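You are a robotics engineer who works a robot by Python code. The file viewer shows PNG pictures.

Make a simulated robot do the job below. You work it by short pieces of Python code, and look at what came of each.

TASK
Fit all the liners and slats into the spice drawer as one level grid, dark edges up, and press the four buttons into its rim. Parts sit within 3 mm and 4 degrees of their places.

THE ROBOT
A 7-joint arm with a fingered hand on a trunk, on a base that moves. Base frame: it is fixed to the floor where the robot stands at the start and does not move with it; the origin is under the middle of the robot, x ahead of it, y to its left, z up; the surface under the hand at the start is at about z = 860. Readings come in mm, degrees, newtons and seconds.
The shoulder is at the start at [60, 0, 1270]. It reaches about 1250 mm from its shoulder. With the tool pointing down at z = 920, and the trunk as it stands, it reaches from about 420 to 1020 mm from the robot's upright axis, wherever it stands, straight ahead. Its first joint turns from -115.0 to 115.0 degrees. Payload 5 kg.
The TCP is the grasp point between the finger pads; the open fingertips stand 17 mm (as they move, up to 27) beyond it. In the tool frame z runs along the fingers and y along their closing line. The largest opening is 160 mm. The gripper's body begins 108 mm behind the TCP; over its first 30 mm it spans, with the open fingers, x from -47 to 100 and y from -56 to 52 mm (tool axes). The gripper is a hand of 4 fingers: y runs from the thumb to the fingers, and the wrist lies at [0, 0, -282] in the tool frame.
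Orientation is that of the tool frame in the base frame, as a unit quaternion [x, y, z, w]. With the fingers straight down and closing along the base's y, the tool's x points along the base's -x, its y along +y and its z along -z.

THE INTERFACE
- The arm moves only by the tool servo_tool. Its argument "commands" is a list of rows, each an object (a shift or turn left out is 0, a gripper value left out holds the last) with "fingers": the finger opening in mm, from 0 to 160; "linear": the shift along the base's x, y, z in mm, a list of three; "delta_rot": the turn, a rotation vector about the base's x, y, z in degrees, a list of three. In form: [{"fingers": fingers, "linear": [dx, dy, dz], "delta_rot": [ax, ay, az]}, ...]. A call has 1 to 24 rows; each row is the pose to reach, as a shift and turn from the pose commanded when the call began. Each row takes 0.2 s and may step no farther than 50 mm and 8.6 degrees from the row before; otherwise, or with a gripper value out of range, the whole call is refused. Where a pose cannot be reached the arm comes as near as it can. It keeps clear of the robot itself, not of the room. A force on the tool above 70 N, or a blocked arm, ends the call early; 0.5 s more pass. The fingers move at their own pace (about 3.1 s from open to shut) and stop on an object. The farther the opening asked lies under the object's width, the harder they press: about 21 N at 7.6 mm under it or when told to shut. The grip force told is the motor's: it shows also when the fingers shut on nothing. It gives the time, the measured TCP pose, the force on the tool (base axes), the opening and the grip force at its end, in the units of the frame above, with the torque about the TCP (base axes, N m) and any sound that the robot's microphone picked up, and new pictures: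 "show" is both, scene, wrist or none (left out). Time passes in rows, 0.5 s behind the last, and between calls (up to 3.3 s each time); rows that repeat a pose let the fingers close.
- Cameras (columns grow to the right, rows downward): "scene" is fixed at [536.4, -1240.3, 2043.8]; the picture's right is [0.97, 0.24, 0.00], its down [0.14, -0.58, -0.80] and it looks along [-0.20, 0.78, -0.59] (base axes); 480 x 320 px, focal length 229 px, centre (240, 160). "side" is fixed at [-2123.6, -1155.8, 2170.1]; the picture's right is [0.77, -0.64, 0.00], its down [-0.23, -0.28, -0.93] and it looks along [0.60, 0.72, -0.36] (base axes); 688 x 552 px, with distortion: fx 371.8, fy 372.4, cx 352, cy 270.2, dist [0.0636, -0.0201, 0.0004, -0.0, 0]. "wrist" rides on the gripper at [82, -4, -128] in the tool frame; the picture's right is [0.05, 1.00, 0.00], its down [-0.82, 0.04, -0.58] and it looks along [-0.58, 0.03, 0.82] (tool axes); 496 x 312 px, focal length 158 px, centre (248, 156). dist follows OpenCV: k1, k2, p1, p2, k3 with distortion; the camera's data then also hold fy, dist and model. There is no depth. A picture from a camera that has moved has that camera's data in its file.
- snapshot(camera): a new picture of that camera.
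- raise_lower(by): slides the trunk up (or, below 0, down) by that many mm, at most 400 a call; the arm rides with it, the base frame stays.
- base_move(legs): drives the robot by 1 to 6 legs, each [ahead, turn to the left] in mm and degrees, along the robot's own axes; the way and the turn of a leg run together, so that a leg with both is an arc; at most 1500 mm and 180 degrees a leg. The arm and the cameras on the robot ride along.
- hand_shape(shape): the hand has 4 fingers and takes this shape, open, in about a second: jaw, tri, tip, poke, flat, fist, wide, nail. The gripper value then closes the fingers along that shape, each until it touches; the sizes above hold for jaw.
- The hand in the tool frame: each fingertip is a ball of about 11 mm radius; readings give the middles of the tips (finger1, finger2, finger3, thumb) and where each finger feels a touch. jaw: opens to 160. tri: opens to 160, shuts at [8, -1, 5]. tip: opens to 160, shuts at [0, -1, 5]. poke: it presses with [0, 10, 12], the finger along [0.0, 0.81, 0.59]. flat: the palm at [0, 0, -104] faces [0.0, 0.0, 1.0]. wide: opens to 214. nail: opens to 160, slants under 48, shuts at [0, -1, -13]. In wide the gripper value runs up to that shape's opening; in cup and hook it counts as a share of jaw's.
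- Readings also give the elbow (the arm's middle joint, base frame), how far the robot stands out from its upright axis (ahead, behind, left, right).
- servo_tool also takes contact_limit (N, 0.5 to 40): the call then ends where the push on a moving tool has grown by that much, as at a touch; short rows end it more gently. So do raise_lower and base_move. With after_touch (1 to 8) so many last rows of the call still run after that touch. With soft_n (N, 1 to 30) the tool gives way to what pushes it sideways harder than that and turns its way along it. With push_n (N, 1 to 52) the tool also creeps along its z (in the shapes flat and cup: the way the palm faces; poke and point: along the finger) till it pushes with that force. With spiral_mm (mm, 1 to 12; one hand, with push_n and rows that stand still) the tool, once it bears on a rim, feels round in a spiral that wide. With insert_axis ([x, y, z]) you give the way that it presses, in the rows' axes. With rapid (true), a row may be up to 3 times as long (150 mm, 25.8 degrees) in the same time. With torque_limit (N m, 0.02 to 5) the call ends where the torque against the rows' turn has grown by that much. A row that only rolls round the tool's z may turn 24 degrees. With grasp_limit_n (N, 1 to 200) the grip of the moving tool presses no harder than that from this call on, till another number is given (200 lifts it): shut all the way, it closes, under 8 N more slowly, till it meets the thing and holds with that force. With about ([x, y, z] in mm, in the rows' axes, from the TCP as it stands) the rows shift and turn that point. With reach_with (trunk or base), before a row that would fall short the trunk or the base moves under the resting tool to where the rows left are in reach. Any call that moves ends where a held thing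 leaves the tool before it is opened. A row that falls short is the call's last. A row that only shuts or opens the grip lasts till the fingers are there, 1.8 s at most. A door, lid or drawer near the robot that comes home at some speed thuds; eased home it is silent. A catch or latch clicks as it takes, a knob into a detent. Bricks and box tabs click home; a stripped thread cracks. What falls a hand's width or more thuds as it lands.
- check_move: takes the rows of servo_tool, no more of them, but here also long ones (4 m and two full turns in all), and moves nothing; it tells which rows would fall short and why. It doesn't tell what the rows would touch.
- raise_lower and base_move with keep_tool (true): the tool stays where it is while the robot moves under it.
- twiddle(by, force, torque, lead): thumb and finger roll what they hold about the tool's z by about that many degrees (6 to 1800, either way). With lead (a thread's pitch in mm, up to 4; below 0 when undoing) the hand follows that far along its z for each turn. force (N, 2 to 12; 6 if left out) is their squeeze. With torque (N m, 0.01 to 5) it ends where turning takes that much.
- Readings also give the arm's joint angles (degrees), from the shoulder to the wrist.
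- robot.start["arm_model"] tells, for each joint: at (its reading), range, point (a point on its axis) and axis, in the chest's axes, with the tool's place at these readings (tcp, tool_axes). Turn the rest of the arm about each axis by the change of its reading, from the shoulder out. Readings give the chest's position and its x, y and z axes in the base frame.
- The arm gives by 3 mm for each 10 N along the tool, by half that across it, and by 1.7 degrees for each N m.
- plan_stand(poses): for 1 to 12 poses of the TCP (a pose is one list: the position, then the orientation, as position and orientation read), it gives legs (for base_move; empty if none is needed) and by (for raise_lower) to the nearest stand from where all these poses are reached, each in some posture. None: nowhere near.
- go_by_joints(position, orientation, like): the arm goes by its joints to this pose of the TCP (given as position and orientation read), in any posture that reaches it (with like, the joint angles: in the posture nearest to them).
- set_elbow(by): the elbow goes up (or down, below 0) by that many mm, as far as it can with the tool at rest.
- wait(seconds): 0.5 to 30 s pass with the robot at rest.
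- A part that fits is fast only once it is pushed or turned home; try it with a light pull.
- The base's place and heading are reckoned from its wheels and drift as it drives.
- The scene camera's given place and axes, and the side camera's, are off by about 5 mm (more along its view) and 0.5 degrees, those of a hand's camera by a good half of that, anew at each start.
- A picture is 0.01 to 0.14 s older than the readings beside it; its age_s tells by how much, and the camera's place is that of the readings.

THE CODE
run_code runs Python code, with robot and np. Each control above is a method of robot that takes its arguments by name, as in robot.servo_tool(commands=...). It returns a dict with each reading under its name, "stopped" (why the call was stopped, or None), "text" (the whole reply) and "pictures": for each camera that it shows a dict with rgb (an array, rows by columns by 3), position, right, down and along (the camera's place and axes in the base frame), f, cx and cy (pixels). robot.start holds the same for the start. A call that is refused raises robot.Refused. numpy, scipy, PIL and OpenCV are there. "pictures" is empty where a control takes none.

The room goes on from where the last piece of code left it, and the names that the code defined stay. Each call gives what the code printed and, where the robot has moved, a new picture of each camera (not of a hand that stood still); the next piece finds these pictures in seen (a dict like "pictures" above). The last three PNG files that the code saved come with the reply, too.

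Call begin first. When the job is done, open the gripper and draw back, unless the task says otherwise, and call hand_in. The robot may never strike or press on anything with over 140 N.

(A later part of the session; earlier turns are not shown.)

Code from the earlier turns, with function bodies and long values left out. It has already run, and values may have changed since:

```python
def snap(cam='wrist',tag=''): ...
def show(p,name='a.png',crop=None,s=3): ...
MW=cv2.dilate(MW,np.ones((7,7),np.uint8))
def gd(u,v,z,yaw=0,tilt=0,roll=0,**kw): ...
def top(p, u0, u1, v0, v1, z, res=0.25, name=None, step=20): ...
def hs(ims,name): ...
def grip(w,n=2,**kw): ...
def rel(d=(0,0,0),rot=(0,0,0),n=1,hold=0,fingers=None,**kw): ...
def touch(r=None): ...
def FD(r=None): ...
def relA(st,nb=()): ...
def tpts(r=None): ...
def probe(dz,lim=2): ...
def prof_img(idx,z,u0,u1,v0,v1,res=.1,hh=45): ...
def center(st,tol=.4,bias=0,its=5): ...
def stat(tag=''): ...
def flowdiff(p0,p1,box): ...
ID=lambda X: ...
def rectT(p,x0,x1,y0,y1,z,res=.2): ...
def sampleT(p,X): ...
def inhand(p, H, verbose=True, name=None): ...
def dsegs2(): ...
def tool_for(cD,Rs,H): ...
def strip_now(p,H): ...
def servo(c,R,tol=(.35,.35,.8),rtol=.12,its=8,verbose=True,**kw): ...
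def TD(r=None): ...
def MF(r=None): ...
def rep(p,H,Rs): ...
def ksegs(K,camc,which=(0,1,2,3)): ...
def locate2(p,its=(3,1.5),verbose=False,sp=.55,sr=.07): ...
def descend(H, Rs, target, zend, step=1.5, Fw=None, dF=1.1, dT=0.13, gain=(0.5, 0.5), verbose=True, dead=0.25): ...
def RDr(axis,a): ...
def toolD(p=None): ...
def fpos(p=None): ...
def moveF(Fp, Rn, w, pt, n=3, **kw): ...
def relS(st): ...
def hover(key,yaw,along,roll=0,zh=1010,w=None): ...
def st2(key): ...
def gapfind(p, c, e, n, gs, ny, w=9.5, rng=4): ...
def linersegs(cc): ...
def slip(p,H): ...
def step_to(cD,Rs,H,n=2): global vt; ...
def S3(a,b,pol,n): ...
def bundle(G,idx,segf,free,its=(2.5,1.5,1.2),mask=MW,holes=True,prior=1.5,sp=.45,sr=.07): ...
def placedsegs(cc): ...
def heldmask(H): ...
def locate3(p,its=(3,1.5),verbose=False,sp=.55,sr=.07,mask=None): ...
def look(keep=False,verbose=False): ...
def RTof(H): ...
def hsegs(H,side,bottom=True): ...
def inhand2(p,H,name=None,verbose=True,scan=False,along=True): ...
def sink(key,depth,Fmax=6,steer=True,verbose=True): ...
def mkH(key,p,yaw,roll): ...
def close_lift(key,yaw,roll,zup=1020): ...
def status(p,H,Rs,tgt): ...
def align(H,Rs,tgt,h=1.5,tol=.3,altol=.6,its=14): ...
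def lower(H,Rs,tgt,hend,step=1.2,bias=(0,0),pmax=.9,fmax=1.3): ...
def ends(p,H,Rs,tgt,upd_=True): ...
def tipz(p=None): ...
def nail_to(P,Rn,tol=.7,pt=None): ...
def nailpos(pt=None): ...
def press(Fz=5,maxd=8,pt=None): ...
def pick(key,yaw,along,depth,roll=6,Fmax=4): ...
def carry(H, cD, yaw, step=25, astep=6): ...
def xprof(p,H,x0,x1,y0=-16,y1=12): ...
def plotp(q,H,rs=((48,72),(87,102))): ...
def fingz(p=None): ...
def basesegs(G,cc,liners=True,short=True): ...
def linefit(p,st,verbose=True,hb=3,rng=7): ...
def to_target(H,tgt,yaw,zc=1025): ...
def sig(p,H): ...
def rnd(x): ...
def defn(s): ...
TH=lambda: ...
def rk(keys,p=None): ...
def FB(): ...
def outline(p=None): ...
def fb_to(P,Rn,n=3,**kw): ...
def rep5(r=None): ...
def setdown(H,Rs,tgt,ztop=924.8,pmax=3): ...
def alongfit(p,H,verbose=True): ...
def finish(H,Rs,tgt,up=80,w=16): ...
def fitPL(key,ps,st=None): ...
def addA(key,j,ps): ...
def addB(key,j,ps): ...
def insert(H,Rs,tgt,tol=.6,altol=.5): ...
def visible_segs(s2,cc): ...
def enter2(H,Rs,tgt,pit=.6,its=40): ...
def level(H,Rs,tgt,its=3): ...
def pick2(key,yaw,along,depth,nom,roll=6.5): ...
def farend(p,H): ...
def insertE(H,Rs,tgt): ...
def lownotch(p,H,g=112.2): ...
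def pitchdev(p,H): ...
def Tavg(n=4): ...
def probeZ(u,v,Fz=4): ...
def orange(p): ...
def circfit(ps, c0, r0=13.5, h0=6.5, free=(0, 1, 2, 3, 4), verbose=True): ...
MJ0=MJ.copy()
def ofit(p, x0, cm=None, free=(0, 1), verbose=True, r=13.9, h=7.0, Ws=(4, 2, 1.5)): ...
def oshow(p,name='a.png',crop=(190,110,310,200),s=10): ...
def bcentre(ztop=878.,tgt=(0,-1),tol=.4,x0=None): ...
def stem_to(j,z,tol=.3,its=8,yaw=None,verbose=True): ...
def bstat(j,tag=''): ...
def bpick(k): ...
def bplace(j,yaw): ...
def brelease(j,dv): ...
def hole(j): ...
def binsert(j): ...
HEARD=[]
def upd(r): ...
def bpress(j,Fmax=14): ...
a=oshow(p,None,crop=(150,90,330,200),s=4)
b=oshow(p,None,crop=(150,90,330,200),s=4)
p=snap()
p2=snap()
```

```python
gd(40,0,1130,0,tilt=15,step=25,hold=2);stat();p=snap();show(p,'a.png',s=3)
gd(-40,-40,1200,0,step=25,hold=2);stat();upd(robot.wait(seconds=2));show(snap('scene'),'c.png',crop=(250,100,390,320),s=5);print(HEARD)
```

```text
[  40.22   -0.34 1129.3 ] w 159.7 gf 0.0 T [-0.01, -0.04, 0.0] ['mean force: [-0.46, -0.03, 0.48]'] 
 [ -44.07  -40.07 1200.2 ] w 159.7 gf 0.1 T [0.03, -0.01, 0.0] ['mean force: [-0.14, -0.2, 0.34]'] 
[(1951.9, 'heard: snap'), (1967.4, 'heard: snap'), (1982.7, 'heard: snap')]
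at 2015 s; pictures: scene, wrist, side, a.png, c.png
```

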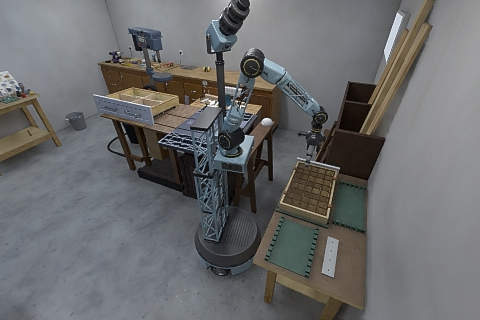

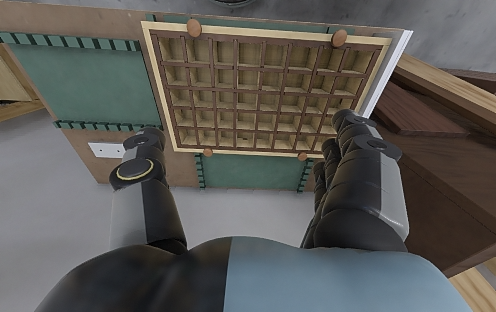

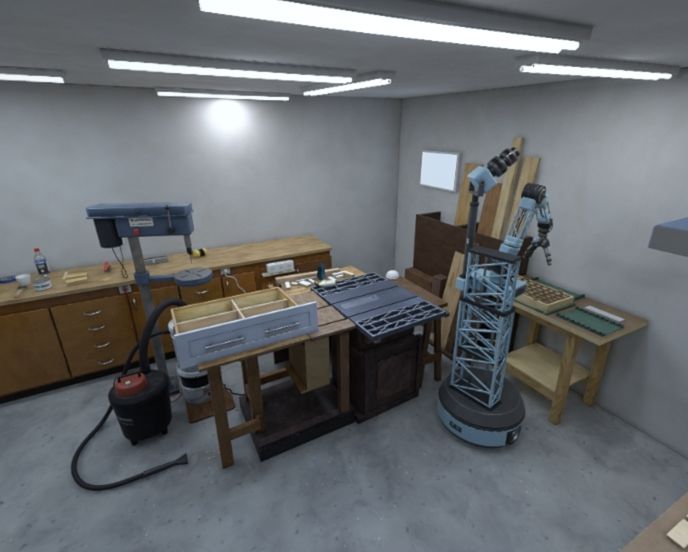

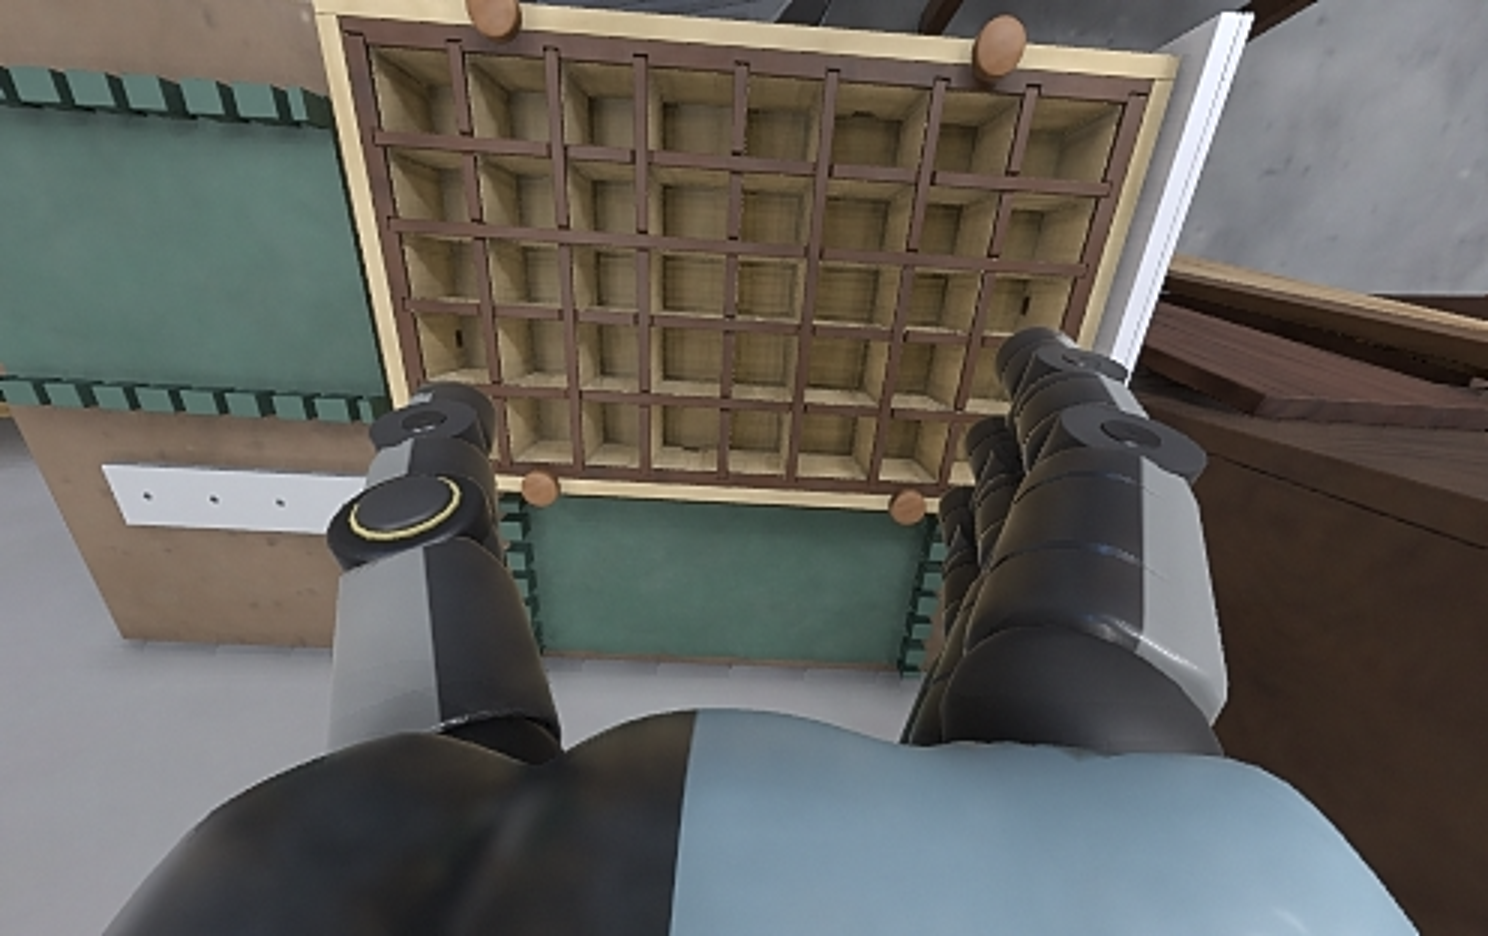

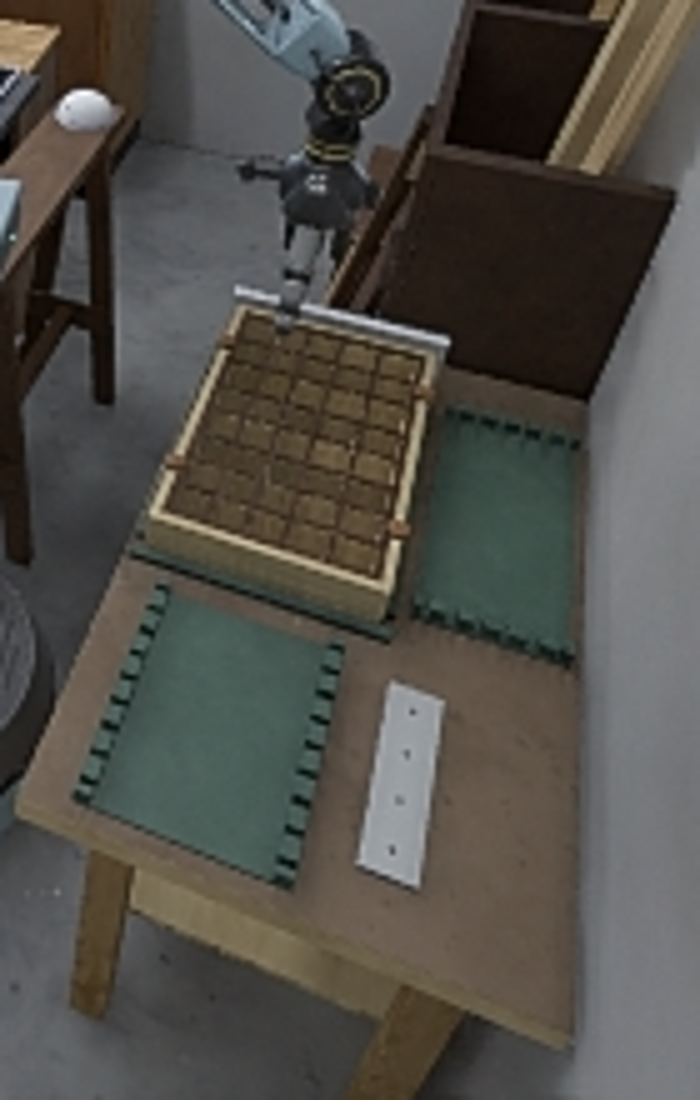

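Request:
hand_in()

```text
Handed in.
```

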